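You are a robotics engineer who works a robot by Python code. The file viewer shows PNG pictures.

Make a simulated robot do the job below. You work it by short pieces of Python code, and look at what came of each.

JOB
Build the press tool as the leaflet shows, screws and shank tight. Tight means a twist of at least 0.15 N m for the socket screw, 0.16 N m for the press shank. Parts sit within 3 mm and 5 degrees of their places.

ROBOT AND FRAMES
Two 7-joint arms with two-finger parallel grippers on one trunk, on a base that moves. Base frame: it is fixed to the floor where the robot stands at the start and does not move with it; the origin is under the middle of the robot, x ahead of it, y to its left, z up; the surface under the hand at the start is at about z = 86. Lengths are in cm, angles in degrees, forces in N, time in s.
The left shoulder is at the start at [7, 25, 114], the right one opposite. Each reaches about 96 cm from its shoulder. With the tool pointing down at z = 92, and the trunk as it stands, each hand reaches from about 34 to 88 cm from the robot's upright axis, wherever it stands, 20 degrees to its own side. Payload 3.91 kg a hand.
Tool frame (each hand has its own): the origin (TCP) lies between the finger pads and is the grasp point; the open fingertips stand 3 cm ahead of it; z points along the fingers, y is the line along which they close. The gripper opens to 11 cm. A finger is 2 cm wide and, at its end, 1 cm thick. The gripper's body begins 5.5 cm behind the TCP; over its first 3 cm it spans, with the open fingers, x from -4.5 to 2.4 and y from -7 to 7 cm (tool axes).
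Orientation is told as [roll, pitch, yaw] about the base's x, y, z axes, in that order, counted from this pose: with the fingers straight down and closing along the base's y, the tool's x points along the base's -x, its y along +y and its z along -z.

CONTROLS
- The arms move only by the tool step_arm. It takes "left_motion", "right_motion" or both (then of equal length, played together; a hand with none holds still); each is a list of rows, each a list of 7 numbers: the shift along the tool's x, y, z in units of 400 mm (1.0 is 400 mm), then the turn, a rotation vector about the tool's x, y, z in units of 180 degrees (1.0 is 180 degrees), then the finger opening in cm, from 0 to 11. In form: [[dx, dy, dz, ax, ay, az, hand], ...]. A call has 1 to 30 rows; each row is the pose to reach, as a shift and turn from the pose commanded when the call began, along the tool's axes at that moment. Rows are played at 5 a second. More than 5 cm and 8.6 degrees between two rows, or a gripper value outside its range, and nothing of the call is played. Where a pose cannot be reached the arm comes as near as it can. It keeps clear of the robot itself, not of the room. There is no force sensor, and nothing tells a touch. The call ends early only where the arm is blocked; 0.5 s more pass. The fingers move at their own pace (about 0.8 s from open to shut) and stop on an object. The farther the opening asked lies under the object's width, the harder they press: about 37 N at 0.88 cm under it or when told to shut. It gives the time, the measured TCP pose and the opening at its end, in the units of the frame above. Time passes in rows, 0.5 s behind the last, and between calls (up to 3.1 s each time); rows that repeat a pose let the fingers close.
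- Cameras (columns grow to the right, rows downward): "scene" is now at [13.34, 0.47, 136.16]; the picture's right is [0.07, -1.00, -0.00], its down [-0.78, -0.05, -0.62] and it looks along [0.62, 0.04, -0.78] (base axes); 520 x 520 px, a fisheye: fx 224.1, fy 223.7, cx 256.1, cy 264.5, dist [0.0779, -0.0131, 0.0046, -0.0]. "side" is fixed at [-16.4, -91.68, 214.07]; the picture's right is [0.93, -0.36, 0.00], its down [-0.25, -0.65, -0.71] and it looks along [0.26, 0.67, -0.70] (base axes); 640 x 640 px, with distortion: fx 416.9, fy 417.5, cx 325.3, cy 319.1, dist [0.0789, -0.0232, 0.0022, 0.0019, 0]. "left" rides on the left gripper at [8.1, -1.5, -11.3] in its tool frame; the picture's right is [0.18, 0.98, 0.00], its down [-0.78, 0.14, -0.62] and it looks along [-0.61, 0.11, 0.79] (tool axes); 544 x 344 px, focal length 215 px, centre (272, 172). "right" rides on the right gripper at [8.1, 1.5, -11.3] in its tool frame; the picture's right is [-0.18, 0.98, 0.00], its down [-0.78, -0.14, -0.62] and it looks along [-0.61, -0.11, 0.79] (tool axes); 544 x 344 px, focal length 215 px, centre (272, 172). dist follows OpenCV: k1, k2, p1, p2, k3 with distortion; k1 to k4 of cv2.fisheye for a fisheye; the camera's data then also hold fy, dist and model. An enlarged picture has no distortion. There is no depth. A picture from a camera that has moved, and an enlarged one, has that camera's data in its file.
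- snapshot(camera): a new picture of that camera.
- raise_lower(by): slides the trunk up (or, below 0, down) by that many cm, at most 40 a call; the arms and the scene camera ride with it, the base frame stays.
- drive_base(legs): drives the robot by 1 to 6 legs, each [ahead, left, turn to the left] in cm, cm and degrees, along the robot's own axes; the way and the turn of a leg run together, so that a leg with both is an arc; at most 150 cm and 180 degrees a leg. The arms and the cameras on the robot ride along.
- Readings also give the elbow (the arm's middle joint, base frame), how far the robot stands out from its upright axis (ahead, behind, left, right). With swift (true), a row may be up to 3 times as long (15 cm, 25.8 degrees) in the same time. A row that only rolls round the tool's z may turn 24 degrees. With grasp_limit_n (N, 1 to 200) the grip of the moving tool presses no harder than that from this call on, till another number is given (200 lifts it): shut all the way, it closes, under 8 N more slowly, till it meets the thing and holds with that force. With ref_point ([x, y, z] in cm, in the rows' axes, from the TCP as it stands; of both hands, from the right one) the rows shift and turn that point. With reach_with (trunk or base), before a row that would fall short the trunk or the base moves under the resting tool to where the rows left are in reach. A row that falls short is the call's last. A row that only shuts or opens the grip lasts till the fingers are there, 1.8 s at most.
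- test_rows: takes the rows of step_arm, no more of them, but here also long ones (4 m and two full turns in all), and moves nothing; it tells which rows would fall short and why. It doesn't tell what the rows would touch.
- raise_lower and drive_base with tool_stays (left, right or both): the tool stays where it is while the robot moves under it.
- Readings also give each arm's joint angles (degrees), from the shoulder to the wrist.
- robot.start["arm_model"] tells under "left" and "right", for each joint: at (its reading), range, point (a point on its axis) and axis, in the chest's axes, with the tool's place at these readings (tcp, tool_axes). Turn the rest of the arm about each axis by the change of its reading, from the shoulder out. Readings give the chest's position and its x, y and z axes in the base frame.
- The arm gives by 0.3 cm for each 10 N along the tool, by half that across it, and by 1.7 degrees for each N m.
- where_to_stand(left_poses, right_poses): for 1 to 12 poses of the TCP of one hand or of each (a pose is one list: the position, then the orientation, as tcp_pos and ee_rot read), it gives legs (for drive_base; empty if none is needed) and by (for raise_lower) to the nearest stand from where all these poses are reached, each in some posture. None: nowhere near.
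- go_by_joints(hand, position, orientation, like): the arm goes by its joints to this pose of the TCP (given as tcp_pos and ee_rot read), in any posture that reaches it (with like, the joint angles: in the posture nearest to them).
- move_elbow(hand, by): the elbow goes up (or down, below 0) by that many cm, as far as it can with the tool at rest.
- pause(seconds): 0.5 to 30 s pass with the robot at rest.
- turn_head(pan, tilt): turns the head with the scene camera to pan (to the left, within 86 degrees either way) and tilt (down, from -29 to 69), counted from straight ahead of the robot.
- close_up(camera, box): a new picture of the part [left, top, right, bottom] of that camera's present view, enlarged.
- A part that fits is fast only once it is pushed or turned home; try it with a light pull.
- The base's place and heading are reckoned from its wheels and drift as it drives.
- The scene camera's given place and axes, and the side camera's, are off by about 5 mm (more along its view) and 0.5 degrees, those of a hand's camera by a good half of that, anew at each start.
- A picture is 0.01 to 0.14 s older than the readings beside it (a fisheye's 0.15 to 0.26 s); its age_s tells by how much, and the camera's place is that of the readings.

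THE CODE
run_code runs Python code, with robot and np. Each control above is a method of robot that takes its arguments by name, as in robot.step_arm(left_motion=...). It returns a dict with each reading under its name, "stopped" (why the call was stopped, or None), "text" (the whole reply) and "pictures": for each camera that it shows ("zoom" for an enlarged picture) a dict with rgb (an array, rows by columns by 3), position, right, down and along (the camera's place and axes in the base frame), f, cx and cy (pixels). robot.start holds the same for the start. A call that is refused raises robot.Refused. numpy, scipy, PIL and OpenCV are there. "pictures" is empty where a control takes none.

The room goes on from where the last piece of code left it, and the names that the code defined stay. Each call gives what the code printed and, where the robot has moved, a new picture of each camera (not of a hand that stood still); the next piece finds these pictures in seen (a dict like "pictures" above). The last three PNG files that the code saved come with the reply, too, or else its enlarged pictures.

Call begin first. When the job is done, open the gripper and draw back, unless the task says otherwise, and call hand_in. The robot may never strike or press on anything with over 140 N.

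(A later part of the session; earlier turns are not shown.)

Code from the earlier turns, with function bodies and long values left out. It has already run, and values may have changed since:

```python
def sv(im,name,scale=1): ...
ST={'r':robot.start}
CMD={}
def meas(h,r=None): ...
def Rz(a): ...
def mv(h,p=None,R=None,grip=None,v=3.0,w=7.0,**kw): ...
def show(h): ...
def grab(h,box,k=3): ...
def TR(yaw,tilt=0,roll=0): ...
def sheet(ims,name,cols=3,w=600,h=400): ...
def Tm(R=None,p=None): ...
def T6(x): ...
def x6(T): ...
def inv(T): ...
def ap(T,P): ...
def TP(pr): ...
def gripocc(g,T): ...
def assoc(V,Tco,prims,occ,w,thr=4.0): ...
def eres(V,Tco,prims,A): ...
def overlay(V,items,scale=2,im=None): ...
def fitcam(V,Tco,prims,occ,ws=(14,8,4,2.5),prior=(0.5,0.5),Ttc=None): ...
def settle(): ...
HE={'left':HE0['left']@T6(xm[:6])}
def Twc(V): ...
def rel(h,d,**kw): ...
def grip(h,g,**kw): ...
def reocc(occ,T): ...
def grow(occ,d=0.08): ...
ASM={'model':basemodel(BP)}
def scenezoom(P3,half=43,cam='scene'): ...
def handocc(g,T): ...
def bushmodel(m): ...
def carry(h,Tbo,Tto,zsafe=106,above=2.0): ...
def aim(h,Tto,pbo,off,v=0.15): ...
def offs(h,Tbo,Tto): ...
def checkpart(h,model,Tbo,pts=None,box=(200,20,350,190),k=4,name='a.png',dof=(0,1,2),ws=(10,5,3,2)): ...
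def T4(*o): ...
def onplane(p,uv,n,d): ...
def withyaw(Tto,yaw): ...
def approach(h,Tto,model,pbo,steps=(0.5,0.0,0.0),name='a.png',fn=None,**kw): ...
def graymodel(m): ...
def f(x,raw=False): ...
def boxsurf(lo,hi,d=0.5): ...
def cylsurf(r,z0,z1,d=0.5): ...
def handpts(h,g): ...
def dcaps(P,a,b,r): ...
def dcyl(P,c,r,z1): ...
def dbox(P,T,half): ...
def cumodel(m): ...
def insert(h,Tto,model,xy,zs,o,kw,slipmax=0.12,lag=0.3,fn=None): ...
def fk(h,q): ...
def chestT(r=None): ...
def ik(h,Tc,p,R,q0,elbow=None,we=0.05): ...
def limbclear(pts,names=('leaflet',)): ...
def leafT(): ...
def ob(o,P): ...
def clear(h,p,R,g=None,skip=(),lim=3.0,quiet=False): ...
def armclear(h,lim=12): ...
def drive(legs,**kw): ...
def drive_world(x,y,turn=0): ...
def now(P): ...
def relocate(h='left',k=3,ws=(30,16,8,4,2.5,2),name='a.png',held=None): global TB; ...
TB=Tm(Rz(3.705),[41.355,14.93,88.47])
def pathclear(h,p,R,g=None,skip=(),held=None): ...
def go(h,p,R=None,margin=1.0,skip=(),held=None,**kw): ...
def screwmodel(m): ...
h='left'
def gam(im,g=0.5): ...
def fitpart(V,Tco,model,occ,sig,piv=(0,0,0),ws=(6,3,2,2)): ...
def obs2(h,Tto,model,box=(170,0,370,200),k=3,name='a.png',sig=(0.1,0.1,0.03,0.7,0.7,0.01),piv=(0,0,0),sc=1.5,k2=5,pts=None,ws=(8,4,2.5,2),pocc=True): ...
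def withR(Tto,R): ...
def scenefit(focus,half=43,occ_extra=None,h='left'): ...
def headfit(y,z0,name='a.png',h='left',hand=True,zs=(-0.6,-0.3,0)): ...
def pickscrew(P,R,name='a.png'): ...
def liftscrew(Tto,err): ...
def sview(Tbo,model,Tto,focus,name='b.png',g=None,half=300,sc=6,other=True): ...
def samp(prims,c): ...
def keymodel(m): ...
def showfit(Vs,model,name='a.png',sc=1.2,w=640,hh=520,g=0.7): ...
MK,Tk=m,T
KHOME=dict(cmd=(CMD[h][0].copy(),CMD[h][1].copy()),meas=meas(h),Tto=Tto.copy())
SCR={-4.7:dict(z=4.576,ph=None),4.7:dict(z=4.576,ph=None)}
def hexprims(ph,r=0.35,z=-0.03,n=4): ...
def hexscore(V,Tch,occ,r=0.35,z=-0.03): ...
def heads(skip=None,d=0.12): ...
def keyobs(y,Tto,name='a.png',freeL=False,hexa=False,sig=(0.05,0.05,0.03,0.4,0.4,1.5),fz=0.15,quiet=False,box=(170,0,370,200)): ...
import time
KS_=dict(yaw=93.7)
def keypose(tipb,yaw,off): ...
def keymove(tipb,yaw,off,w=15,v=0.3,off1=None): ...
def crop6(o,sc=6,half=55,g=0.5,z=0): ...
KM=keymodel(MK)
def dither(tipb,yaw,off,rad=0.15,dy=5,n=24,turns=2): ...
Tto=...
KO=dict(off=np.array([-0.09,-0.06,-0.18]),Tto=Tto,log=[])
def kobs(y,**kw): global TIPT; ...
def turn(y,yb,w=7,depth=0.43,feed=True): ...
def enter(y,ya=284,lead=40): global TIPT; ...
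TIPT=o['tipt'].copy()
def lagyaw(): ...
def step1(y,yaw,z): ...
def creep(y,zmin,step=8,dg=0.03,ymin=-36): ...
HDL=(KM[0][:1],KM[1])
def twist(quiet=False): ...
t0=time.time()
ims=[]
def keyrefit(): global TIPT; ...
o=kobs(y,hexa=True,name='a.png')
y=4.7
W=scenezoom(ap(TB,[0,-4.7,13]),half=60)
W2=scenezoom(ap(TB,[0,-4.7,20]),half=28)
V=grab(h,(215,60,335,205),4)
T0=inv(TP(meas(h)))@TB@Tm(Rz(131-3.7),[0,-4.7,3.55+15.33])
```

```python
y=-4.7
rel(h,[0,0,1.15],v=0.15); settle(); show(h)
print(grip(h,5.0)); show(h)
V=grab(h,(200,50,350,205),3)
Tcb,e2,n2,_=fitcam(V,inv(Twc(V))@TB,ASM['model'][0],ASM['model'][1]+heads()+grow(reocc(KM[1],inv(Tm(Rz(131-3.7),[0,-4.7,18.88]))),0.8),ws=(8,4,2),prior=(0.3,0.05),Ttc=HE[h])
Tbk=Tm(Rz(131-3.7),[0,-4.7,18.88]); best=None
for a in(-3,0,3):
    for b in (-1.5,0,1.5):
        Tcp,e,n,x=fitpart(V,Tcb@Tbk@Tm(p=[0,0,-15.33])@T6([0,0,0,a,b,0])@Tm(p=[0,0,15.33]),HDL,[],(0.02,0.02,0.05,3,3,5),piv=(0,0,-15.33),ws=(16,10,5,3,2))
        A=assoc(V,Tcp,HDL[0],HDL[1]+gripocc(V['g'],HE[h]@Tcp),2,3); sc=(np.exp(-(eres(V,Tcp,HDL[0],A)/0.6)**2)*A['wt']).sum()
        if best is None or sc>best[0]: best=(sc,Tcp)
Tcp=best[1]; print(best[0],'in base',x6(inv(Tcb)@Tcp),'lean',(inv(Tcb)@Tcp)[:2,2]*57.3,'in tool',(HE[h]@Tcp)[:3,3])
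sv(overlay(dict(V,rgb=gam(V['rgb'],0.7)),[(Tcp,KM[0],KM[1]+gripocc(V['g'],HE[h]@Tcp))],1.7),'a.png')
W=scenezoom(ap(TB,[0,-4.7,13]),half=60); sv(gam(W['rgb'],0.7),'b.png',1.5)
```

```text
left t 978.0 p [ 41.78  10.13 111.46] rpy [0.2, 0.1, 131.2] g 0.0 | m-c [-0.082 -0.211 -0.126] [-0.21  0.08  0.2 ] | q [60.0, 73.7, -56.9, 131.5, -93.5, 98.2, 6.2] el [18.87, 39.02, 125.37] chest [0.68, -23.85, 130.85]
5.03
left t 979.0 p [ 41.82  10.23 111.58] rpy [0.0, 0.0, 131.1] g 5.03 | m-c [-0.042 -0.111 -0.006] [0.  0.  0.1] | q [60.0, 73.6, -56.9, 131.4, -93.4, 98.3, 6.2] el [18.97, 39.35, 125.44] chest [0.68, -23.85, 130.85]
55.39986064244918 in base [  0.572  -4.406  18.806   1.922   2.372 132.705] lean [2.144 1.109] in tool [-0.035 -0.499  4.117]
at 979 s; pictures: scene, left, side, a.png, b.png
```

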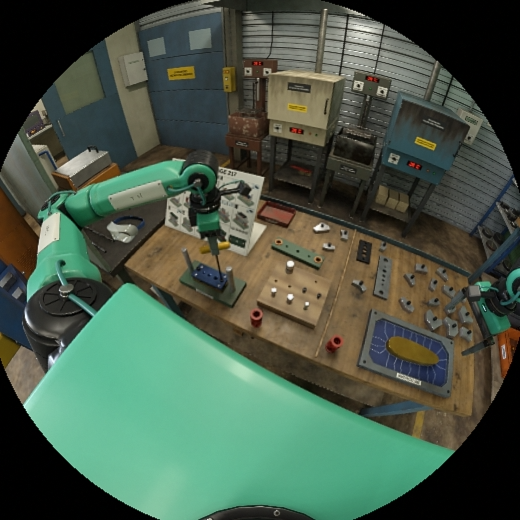

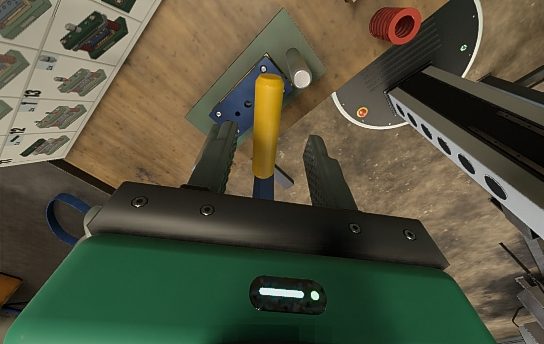

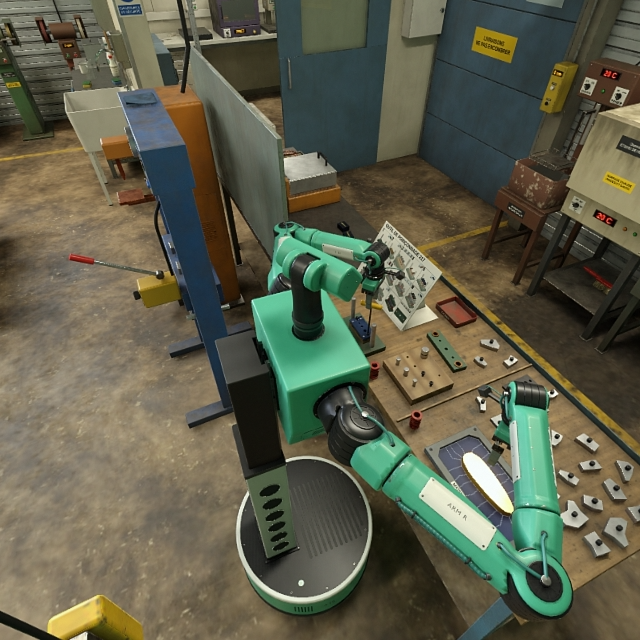

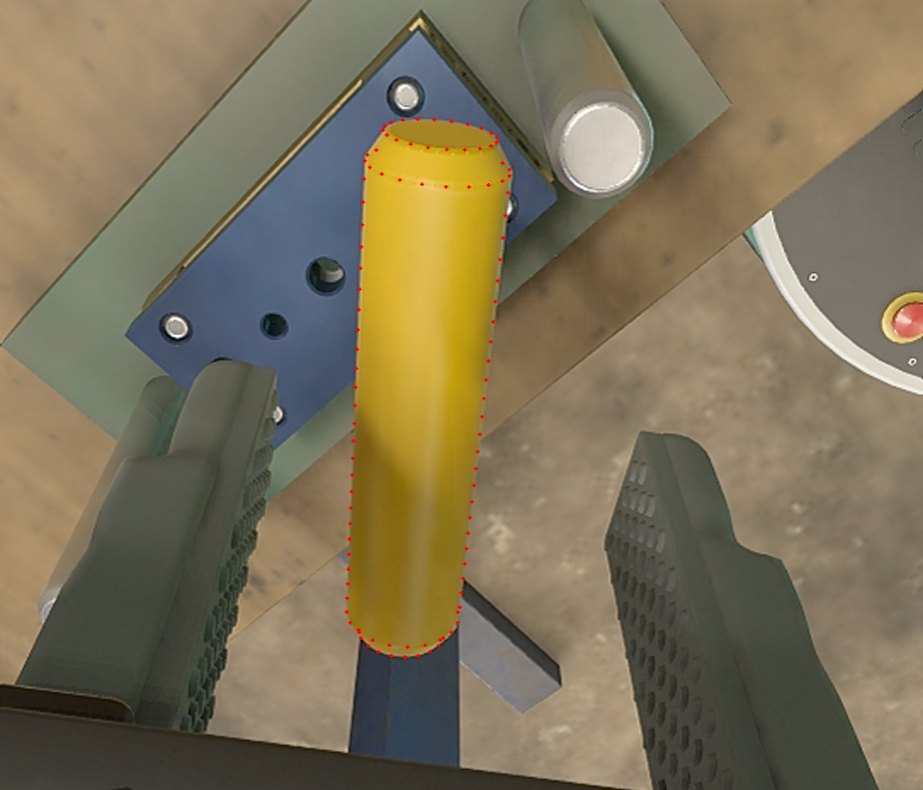

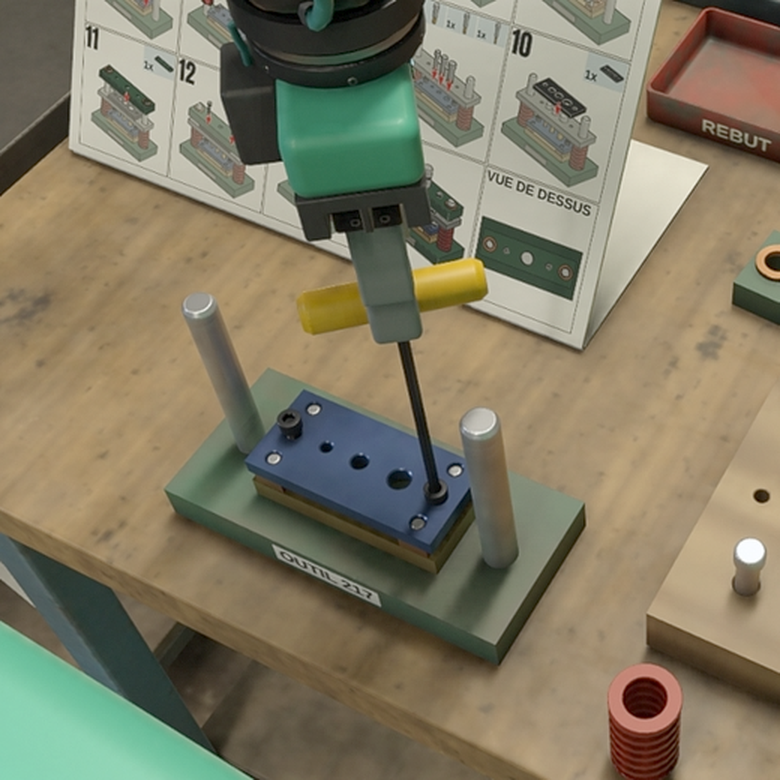

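```python
TIPT=np.array([0,0,15.39]); KO['off']=np.array([-0.06,-0.10,-0.08]); KS_['yaw']=131.0; SCR[y]['z']=3.99; SCR[y]['c']=np.array([0.01,-4.715])
keymove([*SCR[y]['c'],6.5],136.4,KO['off'],v=0.5,w=3); keymove([*SCR[y]['c'],3.55],136.4,KO['off'],v=0.5)
print(grip(h,2.9)); print(grip(h,0,grasp_limit_n=25)); settle(); show(h)
KO['Tto']=Tm(TR(0).T,[0,0,0.06])@Tm(Rz(0)); KO['Tto']=KHOME['Tto'].copy(); KO['Tto'][:3,3]=[0,0,0.06]
keyrefit(); o=kobs(y,name='a.png'); twist()
```

```text
2.93
1.89
left t 985.6 p [ 41.56  10.11 107.35] rpy [0.0, -0.1, 136.4] g 1.89 | m-c [-0.17  -0.216 -0.14 ] [ 0.07  0.07 -0.  ] | q [55.2, 73.9, -59.3, 131.4, -98.9, 93.6, 11.0] el [18.27, 39.05, 124.57] chest [0.69, -23.85, 130.85]
tip in tool [ 0.207 -0.129 15.289] 51.88459418751673
tip [ 0.054 -4.747  3.559] head [ 0.007 -4.723  3.924] keyhex 42.9  | tip in tool [ 0.042 -0.115 15.273] twist 0.3 g 1.89 | off [-0.123 -0.183 -0.188] lean [-0.45  0.16] 
yaw 136 twist 0.07 (0.24/40) [-0.177 -0.041 -0.083] g 1.89 lag -0.00
at 986 s; pictures: scene, left, side, c.png, a.png
```

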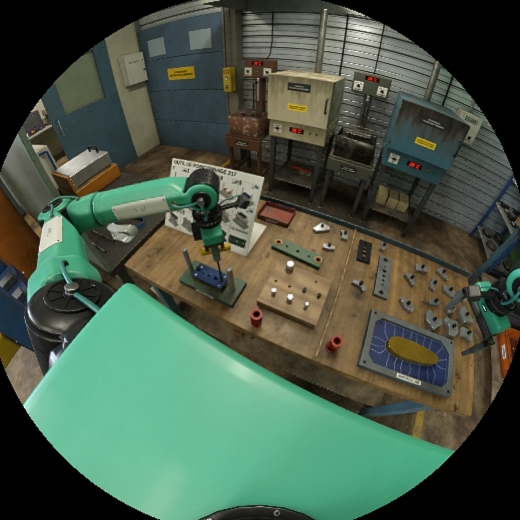

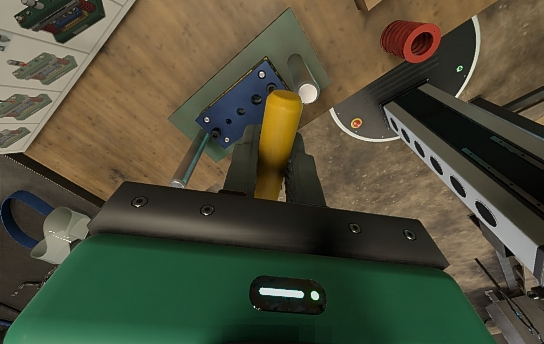

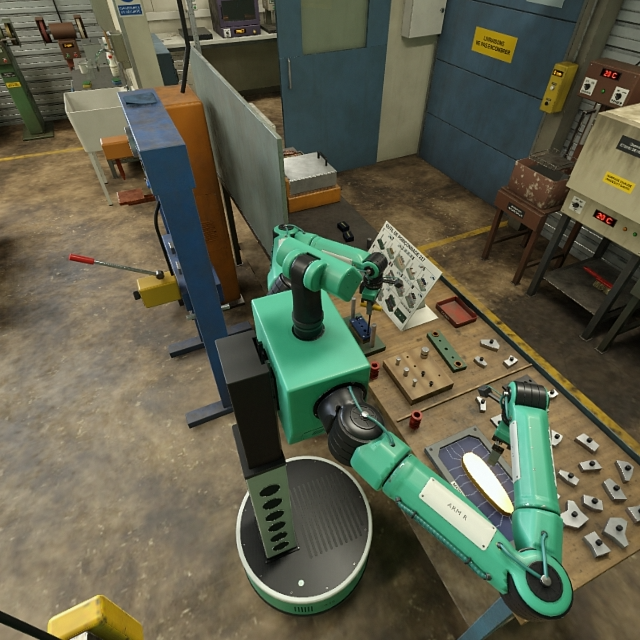

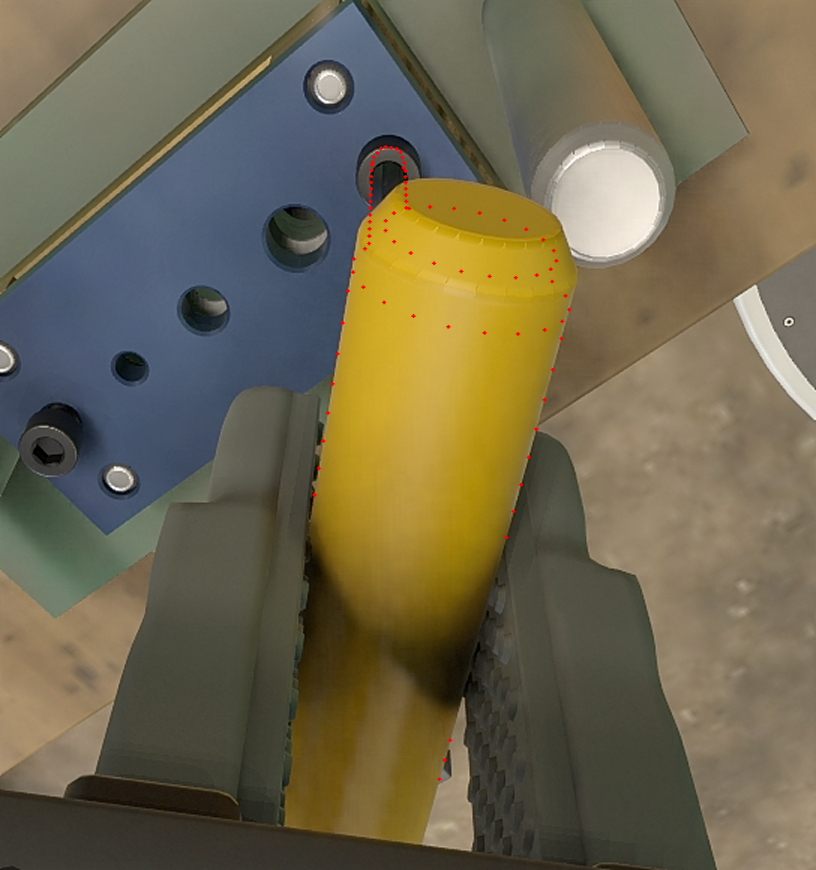

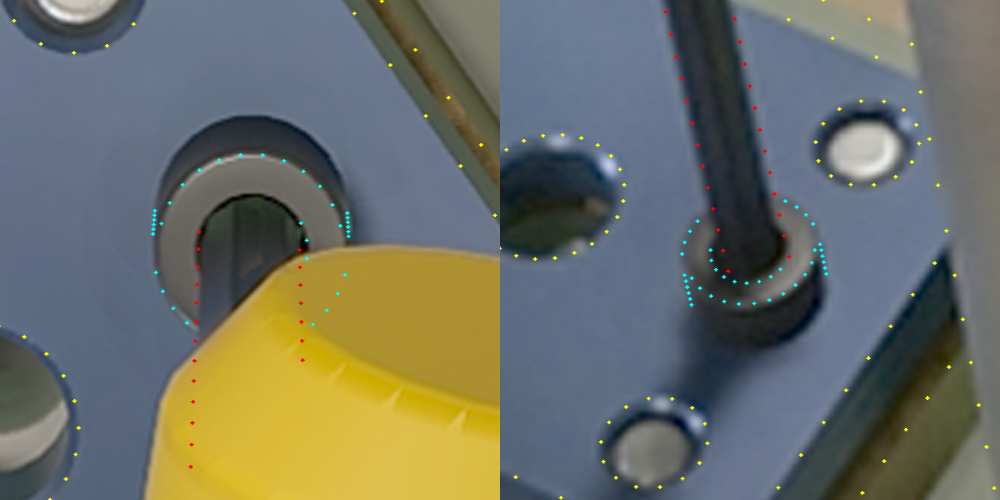

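```python
def handlefit():
    V=grab(h,(215,60,345,205),3); best=None
    for dx in(-0.3,0,0.3,0.6):
        T0=KO['Tto'].copy(); T0[0,3]+=dx
        Tcp,e,n,x=fitpart(V,inv(HE[h])@T0,HDL,[],(0.2,0.15,0.15,0.3,1.0,5),ws=(12,8,4,2,2))
        A=assoc(V,Tcp,HDL[0],HDL[1]+gripocc(V['g'],HE[h]@Tcp),2,3); sc=(np.exp(-(eres(V,Tcp,HDL[0],A)/0.6)**2)*A['wt']).sum()
        if best is None or sc>best[0]: best=(sc,Tcp)
    return HE[h]@best[1]
def setkey(c,tip):
    z=(c-tip)/np.linalg.norm(c-tip); x=np.array([-1.,0,0]); x-=z*(x@z); x/=np.linalg.norm(x); KO['Tto']=Tm(np.c_[x,np.cross(z,x),z],c)
T=handlefit(); print(T[:3,3]); setkey(T[:3,3],np.array([0.0,-0.1,15.3]))
SCR[y]['z']=3.97; o=kobs(y,name='a.png'); TIPT=o['tipt'].copy(); KO['off']=np.array([-0.1,-0.12,-0.12])
for i in range(5):
    step1(y,KS_['yaw']-3,3.58); tw,im=twist()
    if abs(tw)>3.0: break
```

```text
[ 0.239 -0.027 -0.077]
tip [-0.031 -4.69   3.582] head [ 0.002 -4.724  3.95 ] keyhex 42.9  | tip in tool [-0.055 -0.09  15.249] twist 0.3 g 1.89 | off [-0.125 -0.18  -0.189] lean [ 0.64 -0.91] 
yaw 133 twist -0.33 (0.35/54) [ 0.24  -0.051 -0.142] g 1.89 lag 0.00
yaw 130 twist 0.29 (0.33/53) [ 0.235 -0.049 -0.13 ] g 1.89 lag 0.70
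yaw 127 twist 2.53 (0.30/56) [ 0.202 -0.046 -0.141] g 1.95 lag 1.00
yaw 124 twist 5.20 (0.22/56) [ 0.164 -0.043 -0.129] g 2.03 lag 1.20
at 988 s; pictures: scene, left, side, a.png
```

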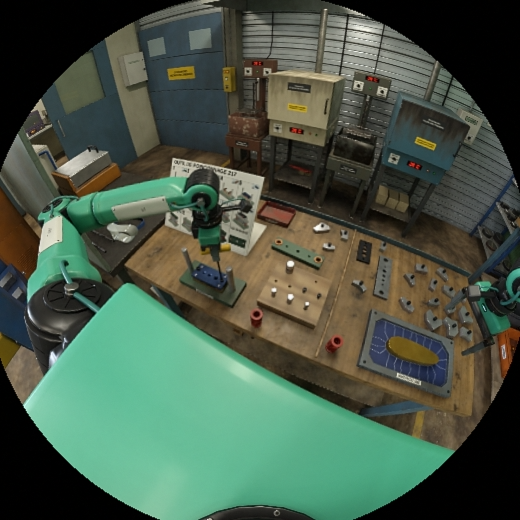

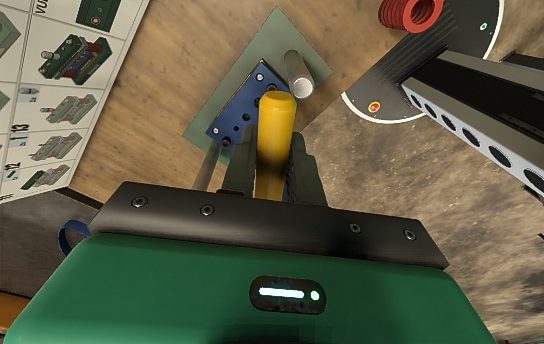

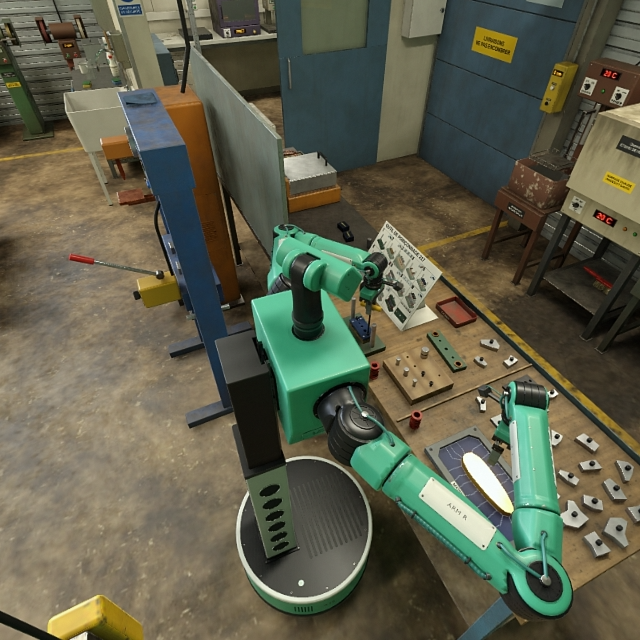

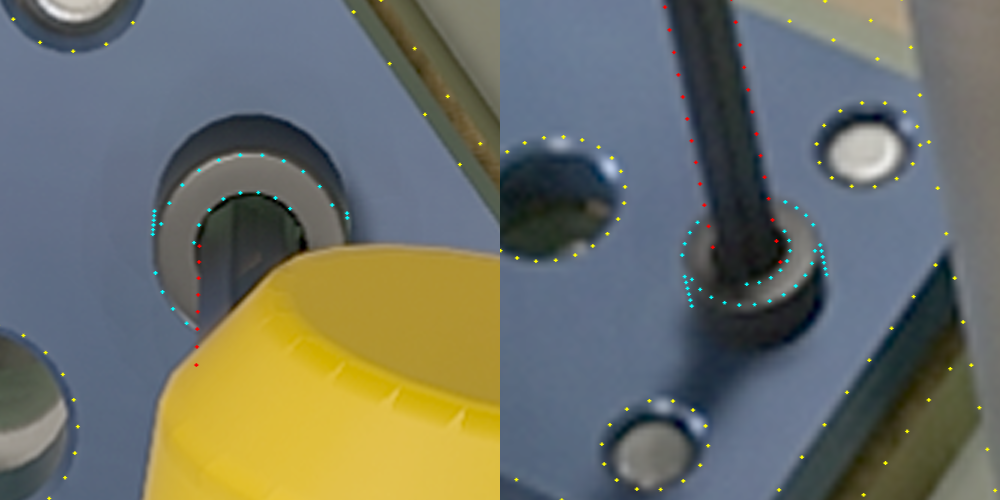

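```python
def release_and_lift(y,back):
    keymove([*SCR[y]['c'],3.6 if SCR[y]['z']<5 else SCR[y]['z']-0.37],KS_['yaw']+back,KO['off'],w=3); tw,_=twist(); z=SCR[y]['z']; z0=handlefit()[2,3]
    for dz in (-0.05,0.4,1.5):
        keymove([*SCR[y]['c'],z+dz],KS_['yaw'],KO['off'],v=0.12 if dz<1 else 0.3); T=handlefit(); print(dz,'handle',T[:3,3],'m-c',meas(h)[0]-CMD[h][0],'g',ST['r'][h+'_grip_width'])
        if T[2,3]-z0>0.2: print('KEY STAYS BEHIND'); return False
    return True
ok=release_and_lift(y,9.6)
if ok: keyrefit(); o=kobs(y,hexa=True,name='a.png'); print(o['byaw'])
```

```text
yaw 134 twist 0.08 (0.30/53) [ 0.105 -0.051 -0.154] g 1.86 lag -0.10
-0.05 handle [ 0.107 -0.059 -0.161] m-c [ 0.004 -0.125 -0.089] g 1.86
0.4 handle [ 0.109 -0.059 -0.16 ] m-c [-0.096 -0.115 -0.129] g 1.86
1.5 handle [ 0.106 -0.059 -0.156] m-c [-0.106 -0.185 -0.209] g 1.86
tip in tool [ 0.34  -0.186 15.252] 70.37917329877112
code117:15: RuntimeWarning: invalid value encountered in scalar divide
  return float(np.degrees(np.angle(z1))/6%60),int(S.argmax()),abs(z1)/S.sum()
tip [ 0.505 -5.143  5.44 ] head [ 0.002 -4.71   3.891] keyhex 40.7 hex 0.0/0/nan | tip in tool [ 0.498 -0.212 15.251] twist 0.4 g 1.86 | off [-0.043 -0.194 -0.127] lean [-1.13  0.59] 
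3.7081222880621314
at 994 s; pictures: scene, left, side, c.png, a.png
```

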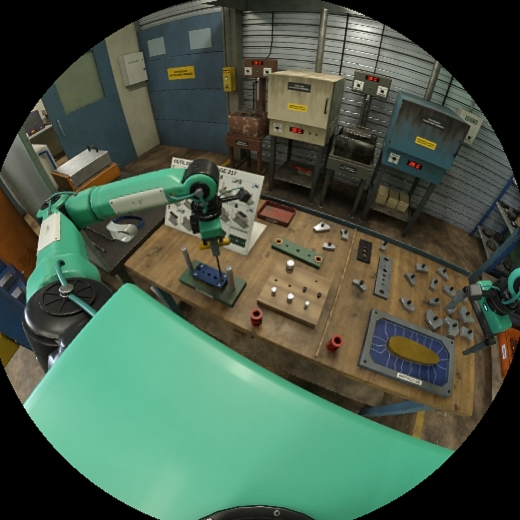

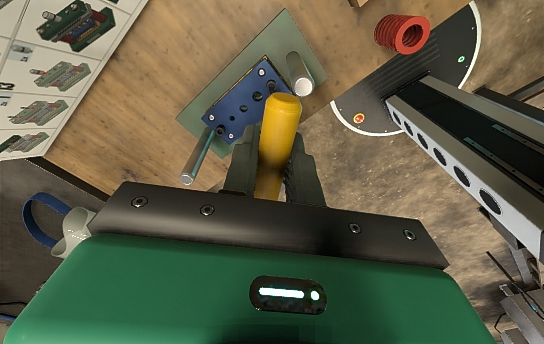

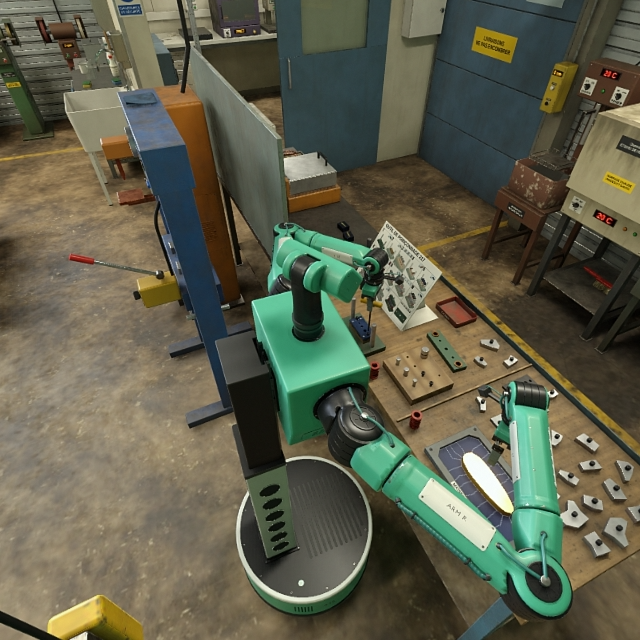

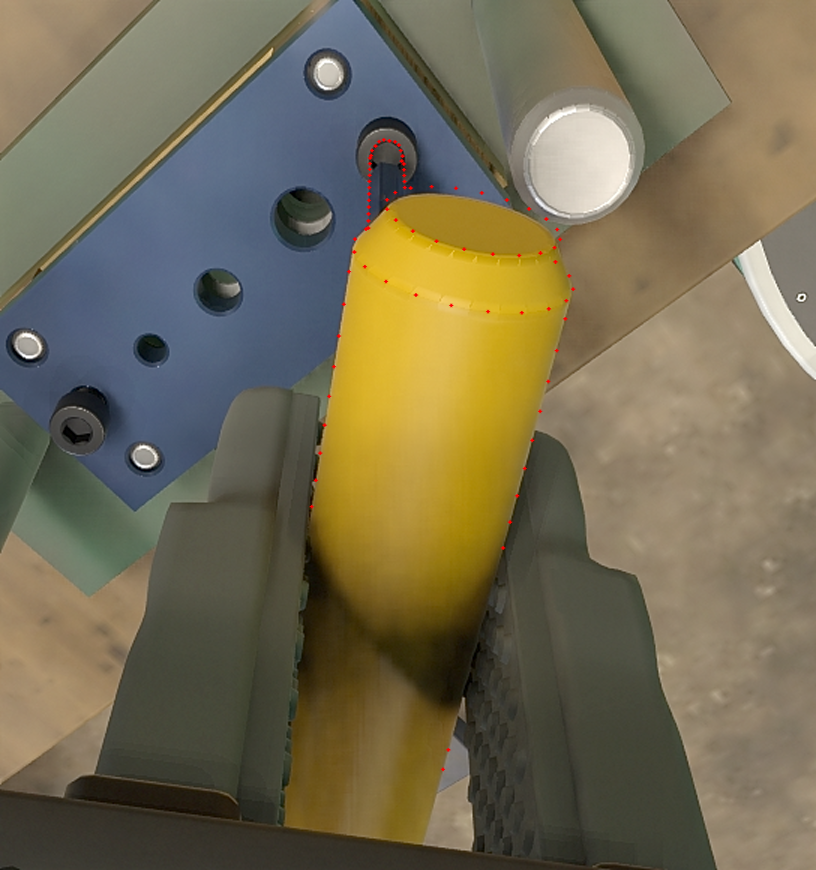

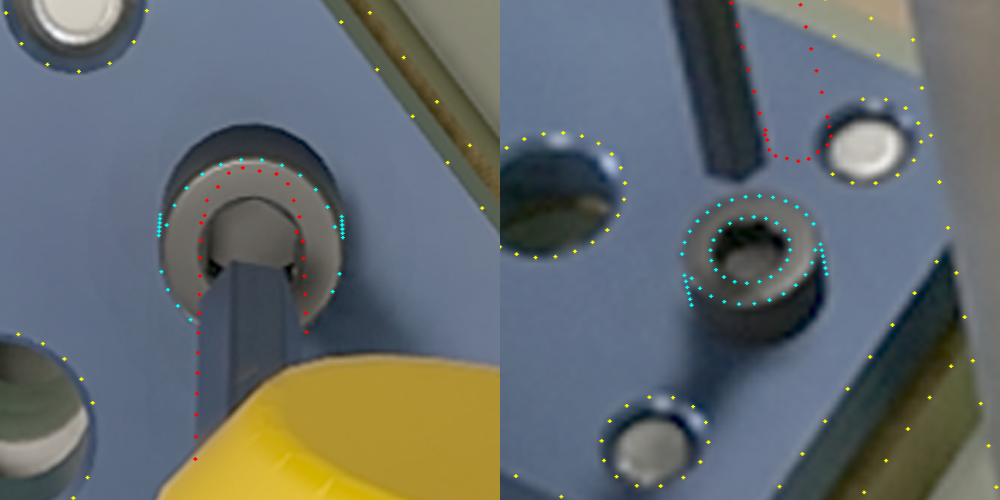

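```python
T=handlefit(); setkey(T[:3,3],np.array([-0.06,-0.1,15.22])); SCR[y]['z']=3.98
o=keyobs(y,KO['Tto'],hexa=True,name='a.png',fz=0.03); KO['Tto']=o['Tto']; TIPT=o['tipt'].copy(); KO['off']=o['off']; print('hex R',o['hex'])
HEXR=o['hex'][0]
y=4.7; SCR[y]['c']=np.array([0.01,4.69])
keymove([0,-4.7,6.5],KS_['yaw'],KO['off'],v=0.5); keymove([*SCR[y]['c'],6.5],KS_['yaw'],KO['off'],v=1); keymove([*SCR[y]['c'],6.3],284,KO['off'],w=15); show(h); armclear(h)
o=keyobs(y,KO['Tto'],hexa=True,name='b.png')
```

```text
0.28/359 0.84/52 0.21/23 0.21/45 0.25/403 0.20/63 0.34/58
tip [ 0.047 -4.735  5.4  ] head [ 0.006 -4.716  3.957] keyhex 40.6 hex 7.1/11/0.03 | tip in tool [-0.101 -0.126 15.292] twist 0.3 g 1.86 | off [-0.049 -0.186 -0.127] lean [ 0.25 -0.54] 
hex R (7.074682238893163, 11, np.float64(0.027596919318126554))
left t 1001.6 p [ 41.21  19.84 110.05] rpy [-0.2, -0.2, -76.2] g 1.86 | m-c [ 0.002 -0.085 -0.138] [-0.24  0.15 -0.2 ] | q [53.3, 87.6, -54.6, 126.3, -91.8, 89.6, 142.0] el [10.16, 41.29, 129.31] chest [0.63, -23.78, 130.43]
arm clear [(10.3, 'upper', 'partition'), (11.6, 'fore', 'partition')]
0.28/205 0.65/51 0.22/23 0.21/59 0.36/404 0.31/69 0.44/72
tip [0.077 4.79  6.304] head [0.02  4.679 4.601] keyhex 10.4 hex 57.6/56/0.07 | tip in tool [-0.1   -0.123 15.306] twist 0.2 g 1.86 | off [ 0.009 -0.084 -0.108] lean [0.35 0.8 ]
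at 1002 s; pictures: scene, left, side, a.png, b.png
```

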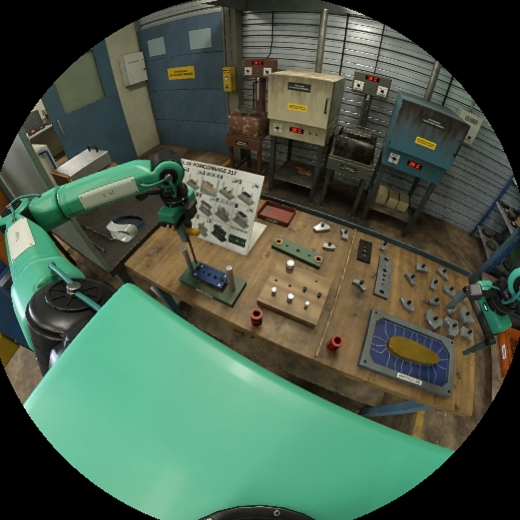

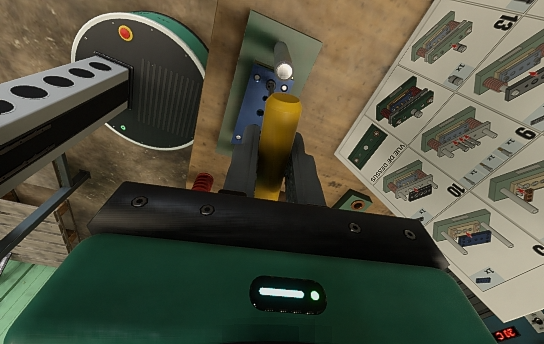

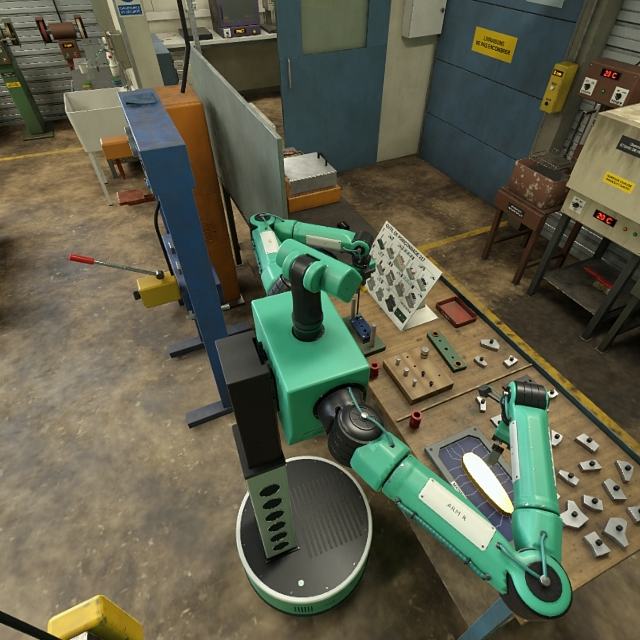

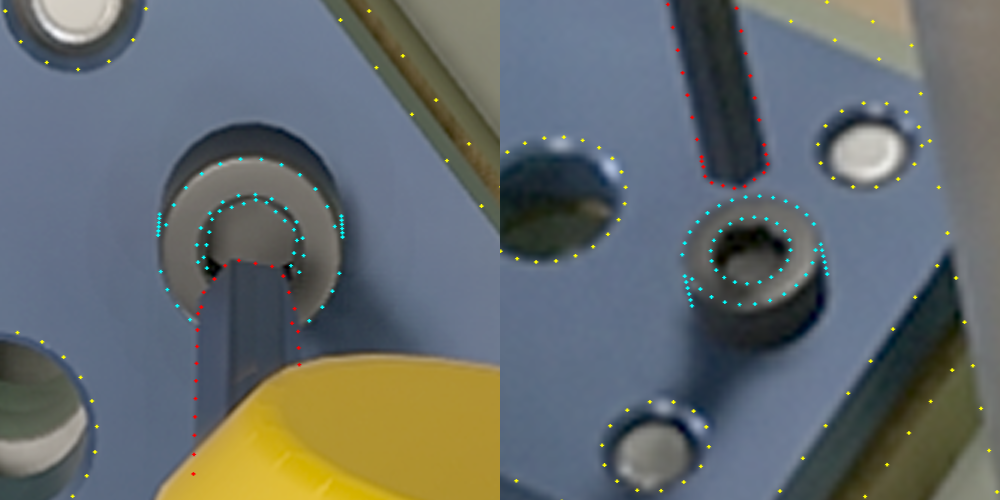

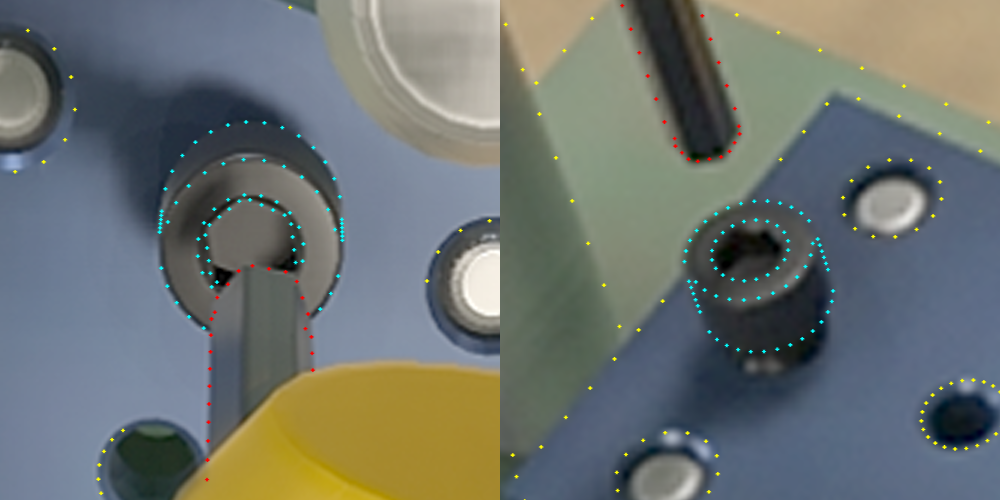

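```python
KO['Tto']=o['Tto']; TIPT=o['tipt'].copy(); KO['off']=o['off']; SCR[y]['z']=o['head'][2]; SCR[y]['c']=o['head'][:2]
def strokes(y,n,ya,yb):
    ims=[]
    for i in range(n):
        enter(y,ya); turn(y,yb); show(h); o=kobs(y,name='b.png'); ims.append(o['im'])
        if o['head'][2]-o['tip'][2]<0.25 or abs(o['twist'])>1.5 or np.hypot(*(o['tip']-o['head'])[:2])>0.12: print('CHECK'); break
    sheet(ims,'a.png',2,900,450)
strokes(y,3,302,-18)
```

```text
tip [-0.128  4.637  4.901] head [0.022 4.681 4.628] keyhex 28.2  | tip in tool [-0.104 -0.126 15.316] twist -0.0 g 1.86 | off [-0.137 -0.13  -0.048] lean [0.15 0.85] 
tip [0.048 4.64  4.861] head [0.022 4.681 4.634] keyhex 28.2  | tip in tool [-0.102 -0.127 15.317] twist -0.1 g 1.86 | off [-0.046 -0.149 -0.059] lean [0.12 0.86] 
left t 1021.5 p [ 40.94  19.72 107.92] rpy [0.0, -0.1, -17.8] g 1.86 | m-c [-0.136 -0.169 -0.038] [-0.03 -0.1   0.2 ] | q [44.4, 87.6, -49.4, 126.6, -94.5, 86.8, -159.4] el [10.52, 40.88, 129.12] chest [0.71, -23.87, 130.44]
tip [0.1   4.667 4.207] head [0.018 4.687 4.504] keyhex 8.6  | tip in tool [-0.216 -0.189 15.316] twist 0.1 g 1.86 | off [-0.07  -0.049  0.035] lean [-0.85  1.01] 
tip [-0.051  4.789  4.718] head [0.018 4.682 4.502] keyhex 28.1  | tip in tool [-0.164 -0.172 15.331] twist -0.2 g 1.86 | off [-0.129  0.04  -0.086] lean [0.06 0.84] 
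tip [-0.053  4.787  4.711] head [0.018 4.682 4.501] keyhex 28.0  | tip in tool [-0.167 -0.171 15.345] twist -0.2 g 1.86 | off [-0.181  0.067 -0.074] lean [0.07 0.85] 
tip [0.047 4.696 4.805] head [0.019 4.681 4.518] keyhex 28.1  | tip in tool [-0.163 -0.171 15.348] twist -0.2 g 1.86 | off [-0.119  0.035  0.012] lean [0.02 0.83] 
left t 1045.4 p [ 40.88  19.6  107.85] rpy [-0.1, -0.1, -18.1] g 1.86 | m-c [-0.221 -0.182  0.018] [-0.13 -0.06 -0.1 ] | q [35.3, 86.8, -40.0, 126.5, -94.9, 87.6, -159.5] el [10.59, 40.91, 128.63] chest [0.59, -23.95, 130.43]
tip [0.078 4.62  4.081] head [0.016 4.688 4.4  ] keyhex 8.4  | tip in tool [-0.149 -0.068 15.344] twist 0.1 g 1.86 | off [-0.087 -0.127  0.062] lean [-0.66  0.57] 
tip [-0.117  4.86   4.654] head [0.021 4.681 4.398] keyhex 28.0  | tip in tool [ 0.13  -0.112 15.333] twist -0.1 g 1.86 | off [-0.17  -0.084 -0.034] lean [0.43 0.11] 
tip [-0.025  4.764  4.498] head [0.021 4.684 4.409] keyhex 28.1  | tip in tool [ 0.268 -0.244 15.335] twist -0.1 g 1.86 | off [-0.016 -0.011 -0.148] lean [ 1.19 -0.08] 
left t 1069.3 p [ 41.44  19.52 108.03] rpy [0.0, 0.0, -17.8] g 1.86 | m-c [-0.034 -0.256  0.243] [0.  0.  0.2] | q [30.7, 85.2, -34.0, 125.7, -95.3, 89.7, -159.7] el [10.56, 41.07, 127.32] chest [0.52, -23.88, 130.43]
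tip [-0.063  4.669  4.351] head [0.016 4.687 4.294] keyhex 8.8  | tip in tool [ 0.412 -0.262 15.327] twist 0.4 g 1.86 | off [-0.011 -0.069  0.362] lean [1.56 0.38] 
CHECK
at 1069 s; pictures: scene, left, side, b.png, a.png
```

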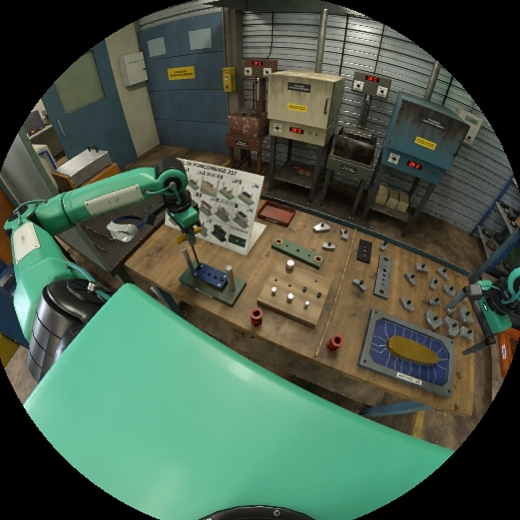

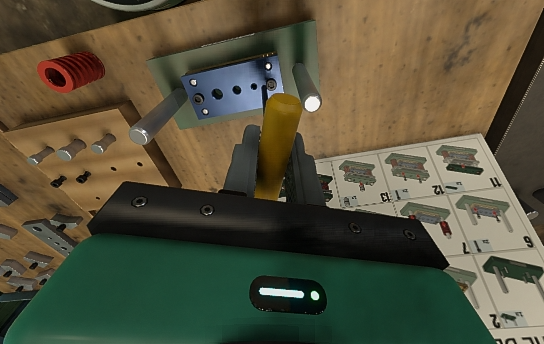

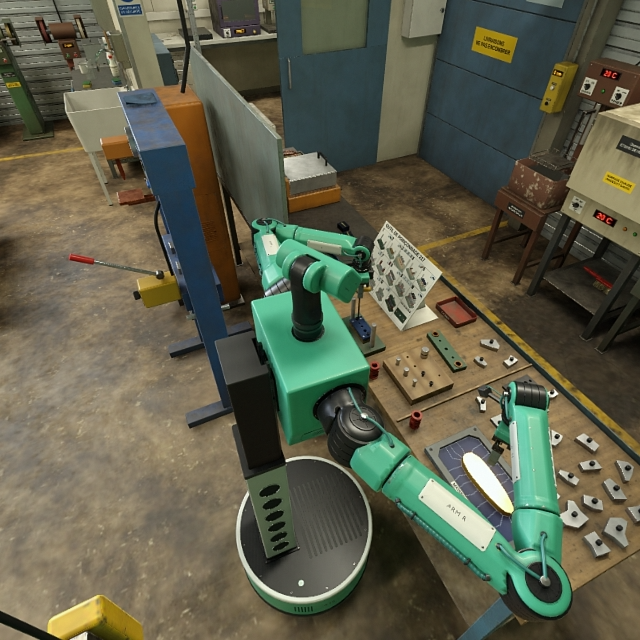

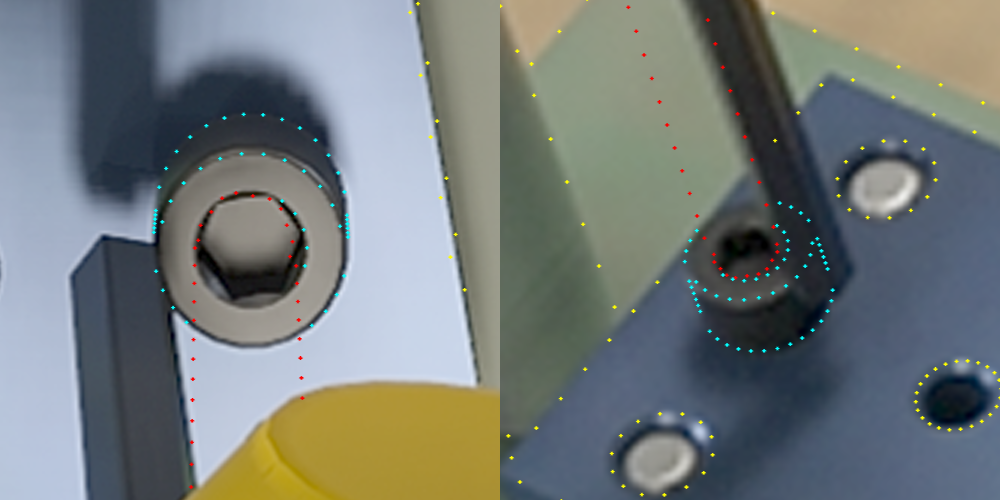

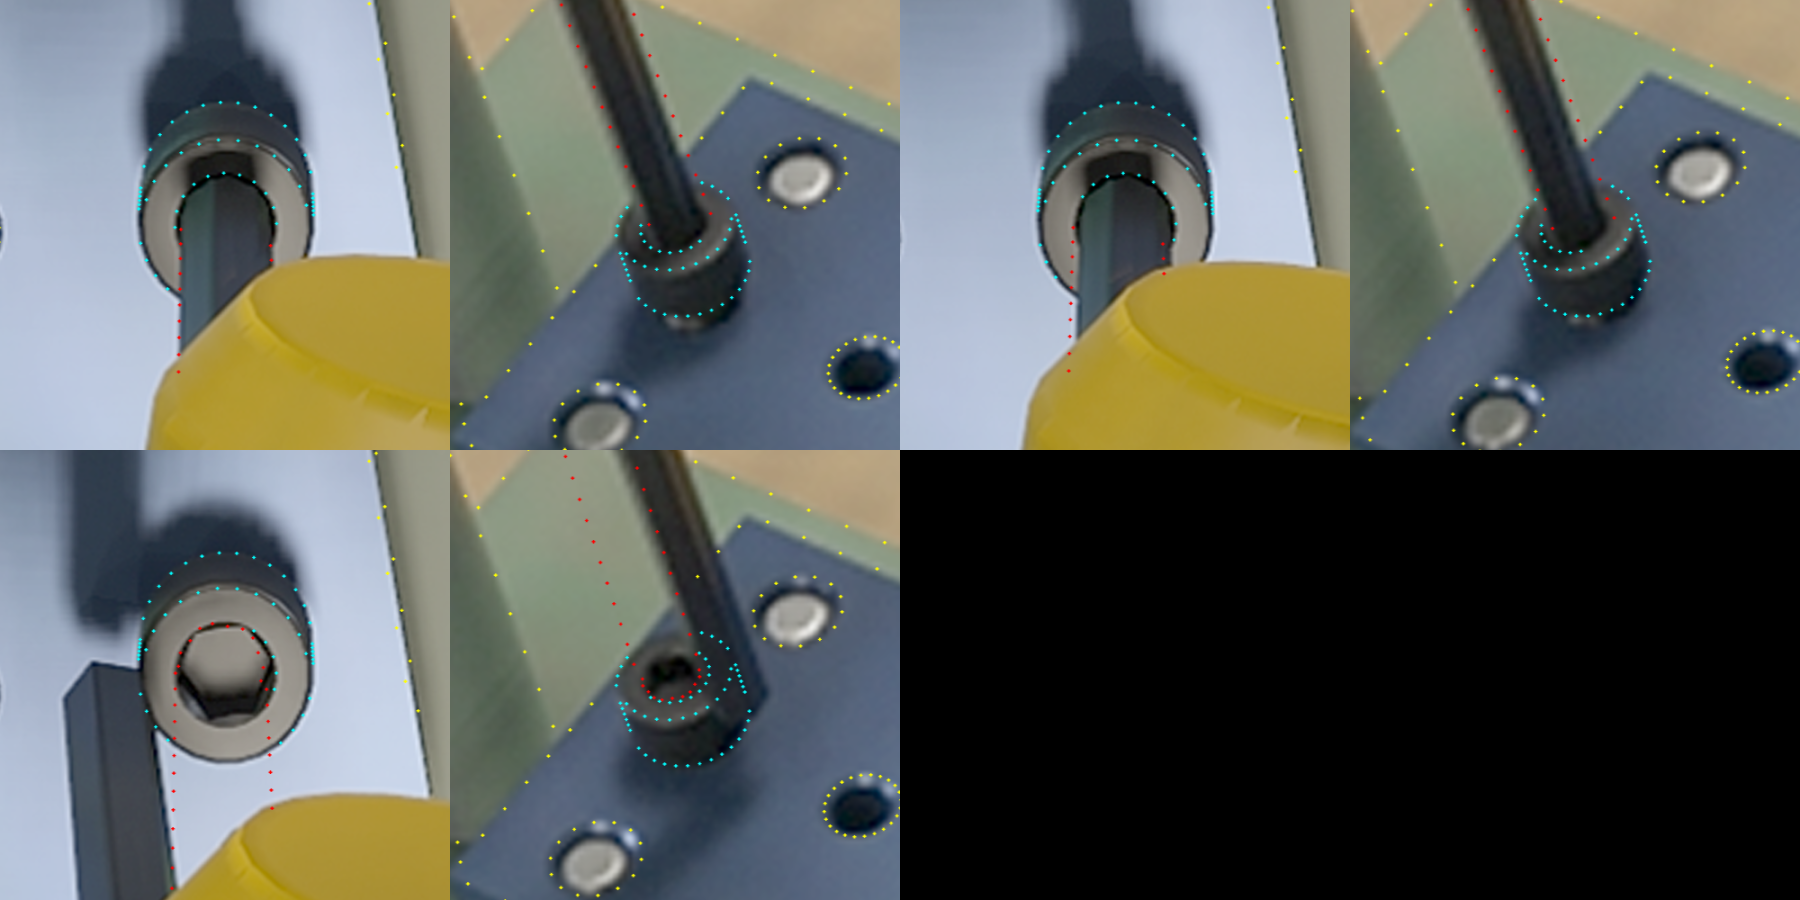

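```python
rel(h,[0,0,3.0],v=0.3); settle(); show(h)
def tipsearch(name='c.png',rx=1.5,ry=1.6):
    """coarse search for the key's tip in the hand, both cameras"""
    global TIPT
    T=handlefit(); c=T[:3,3]; V=grab(h,(215,60,335,205),4); bm=ASM['model']
    Vb=grab(h,(170,0,370,200),3); Tcb,e2,n2,_=fitcam(Vb,inv(Twc(Vb))@TB,bm[0],bm[1]+heads()+grow(reocc(KM[1],inv(inv(HE[h])@KO['Tto'])@inv(Twc(Vb))@TB),0.6),ws=(8,4,2),prior=(0.3,0.05),Ttc=HE[h])
    tb=ap(inv(HE[h]@Tcb),[0,0,15.2]); W=scenefit([0,tb[1]/2,min(tb[2],8)]); Tst=W['Tsb']@inv(HE[h]@Tcb); out=[]
    for tx in np.arange(-rx,rx+.01,0.1):
        for ty in np.arange(-ry,ry+.01,0.1):
            setkey(c,c+np.array([tx,ty,0])+[0,0,np.sqrt(15.33**2-tx*tx-ty*ty)]); Tk_=KO['Tto']; sc=0
            for v,Tc,oc in((V,inv(HE[h])@Tk_,KM[1]),(W,Tst@Tk_,KM[1]+handocc(V['g'],Tk_))):
                A=assoc(v,Tc,KM[0][1:],oc,2,3)
                if len(A['k']): sc+=(np.exp(-(eres(v,Tc,KM[0][1:],A)/1.5)**2)*A['wt']).sum()/max(A['vis'].sum(),25)
            out.append((sc,tx,ty))
    out.sort(reverse=True); print(np.array(out[:4])); _,tx,ty=out[0]
    setkey(c,c+np.array([tx,ty,np.sqrt(15.33**2-tx*tx-ty*ty)])); TIPT=ap(KO['Tto'],[0,0,-15.33]); print('handle',c,'tip',TIPT)
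    sheet([overlay(dict(V,rgb=gam(V['rgb'],0.7)),[(inv(HE[h])@KO['Tto'],KM[0],KM[1])],1.5),overlay(dict(W,rgb=gam(W['rgb'],0.7)),[(Tst@KO['Tto'],KM[0],KM[1])],1.7)],name,2,880,880)
tipsearch()
```

```text
left t 1072.1 p [ 41.52  19.6  110.72] rpy [0.0, 0.1, -18.1] g 1.86 | m-c [ 0.046 -0.176 -0.067] [ 0.03  0.1  -0.1 ] | q [33.2, 85.3, -32.0, 126.1, -92.5, 93.3, -159.4] el [10.94, 41.04, 127.65] chest [0.63, -23.8, 130.43]
scene base 0.30/432
[[ 1.117 -0.6   -1.   ]
 [ 1.111 -0.7   -1.   ]
 [ 1.043 -0.5   -1.1  ]
 [ 1.002 -0.6   -1.1  ]]
handle [ 0.529 -0.02  -0.058] tip [-0.071 -1.02  15.228]
at 1072 s; pictures: scene, left, side, c.png
```

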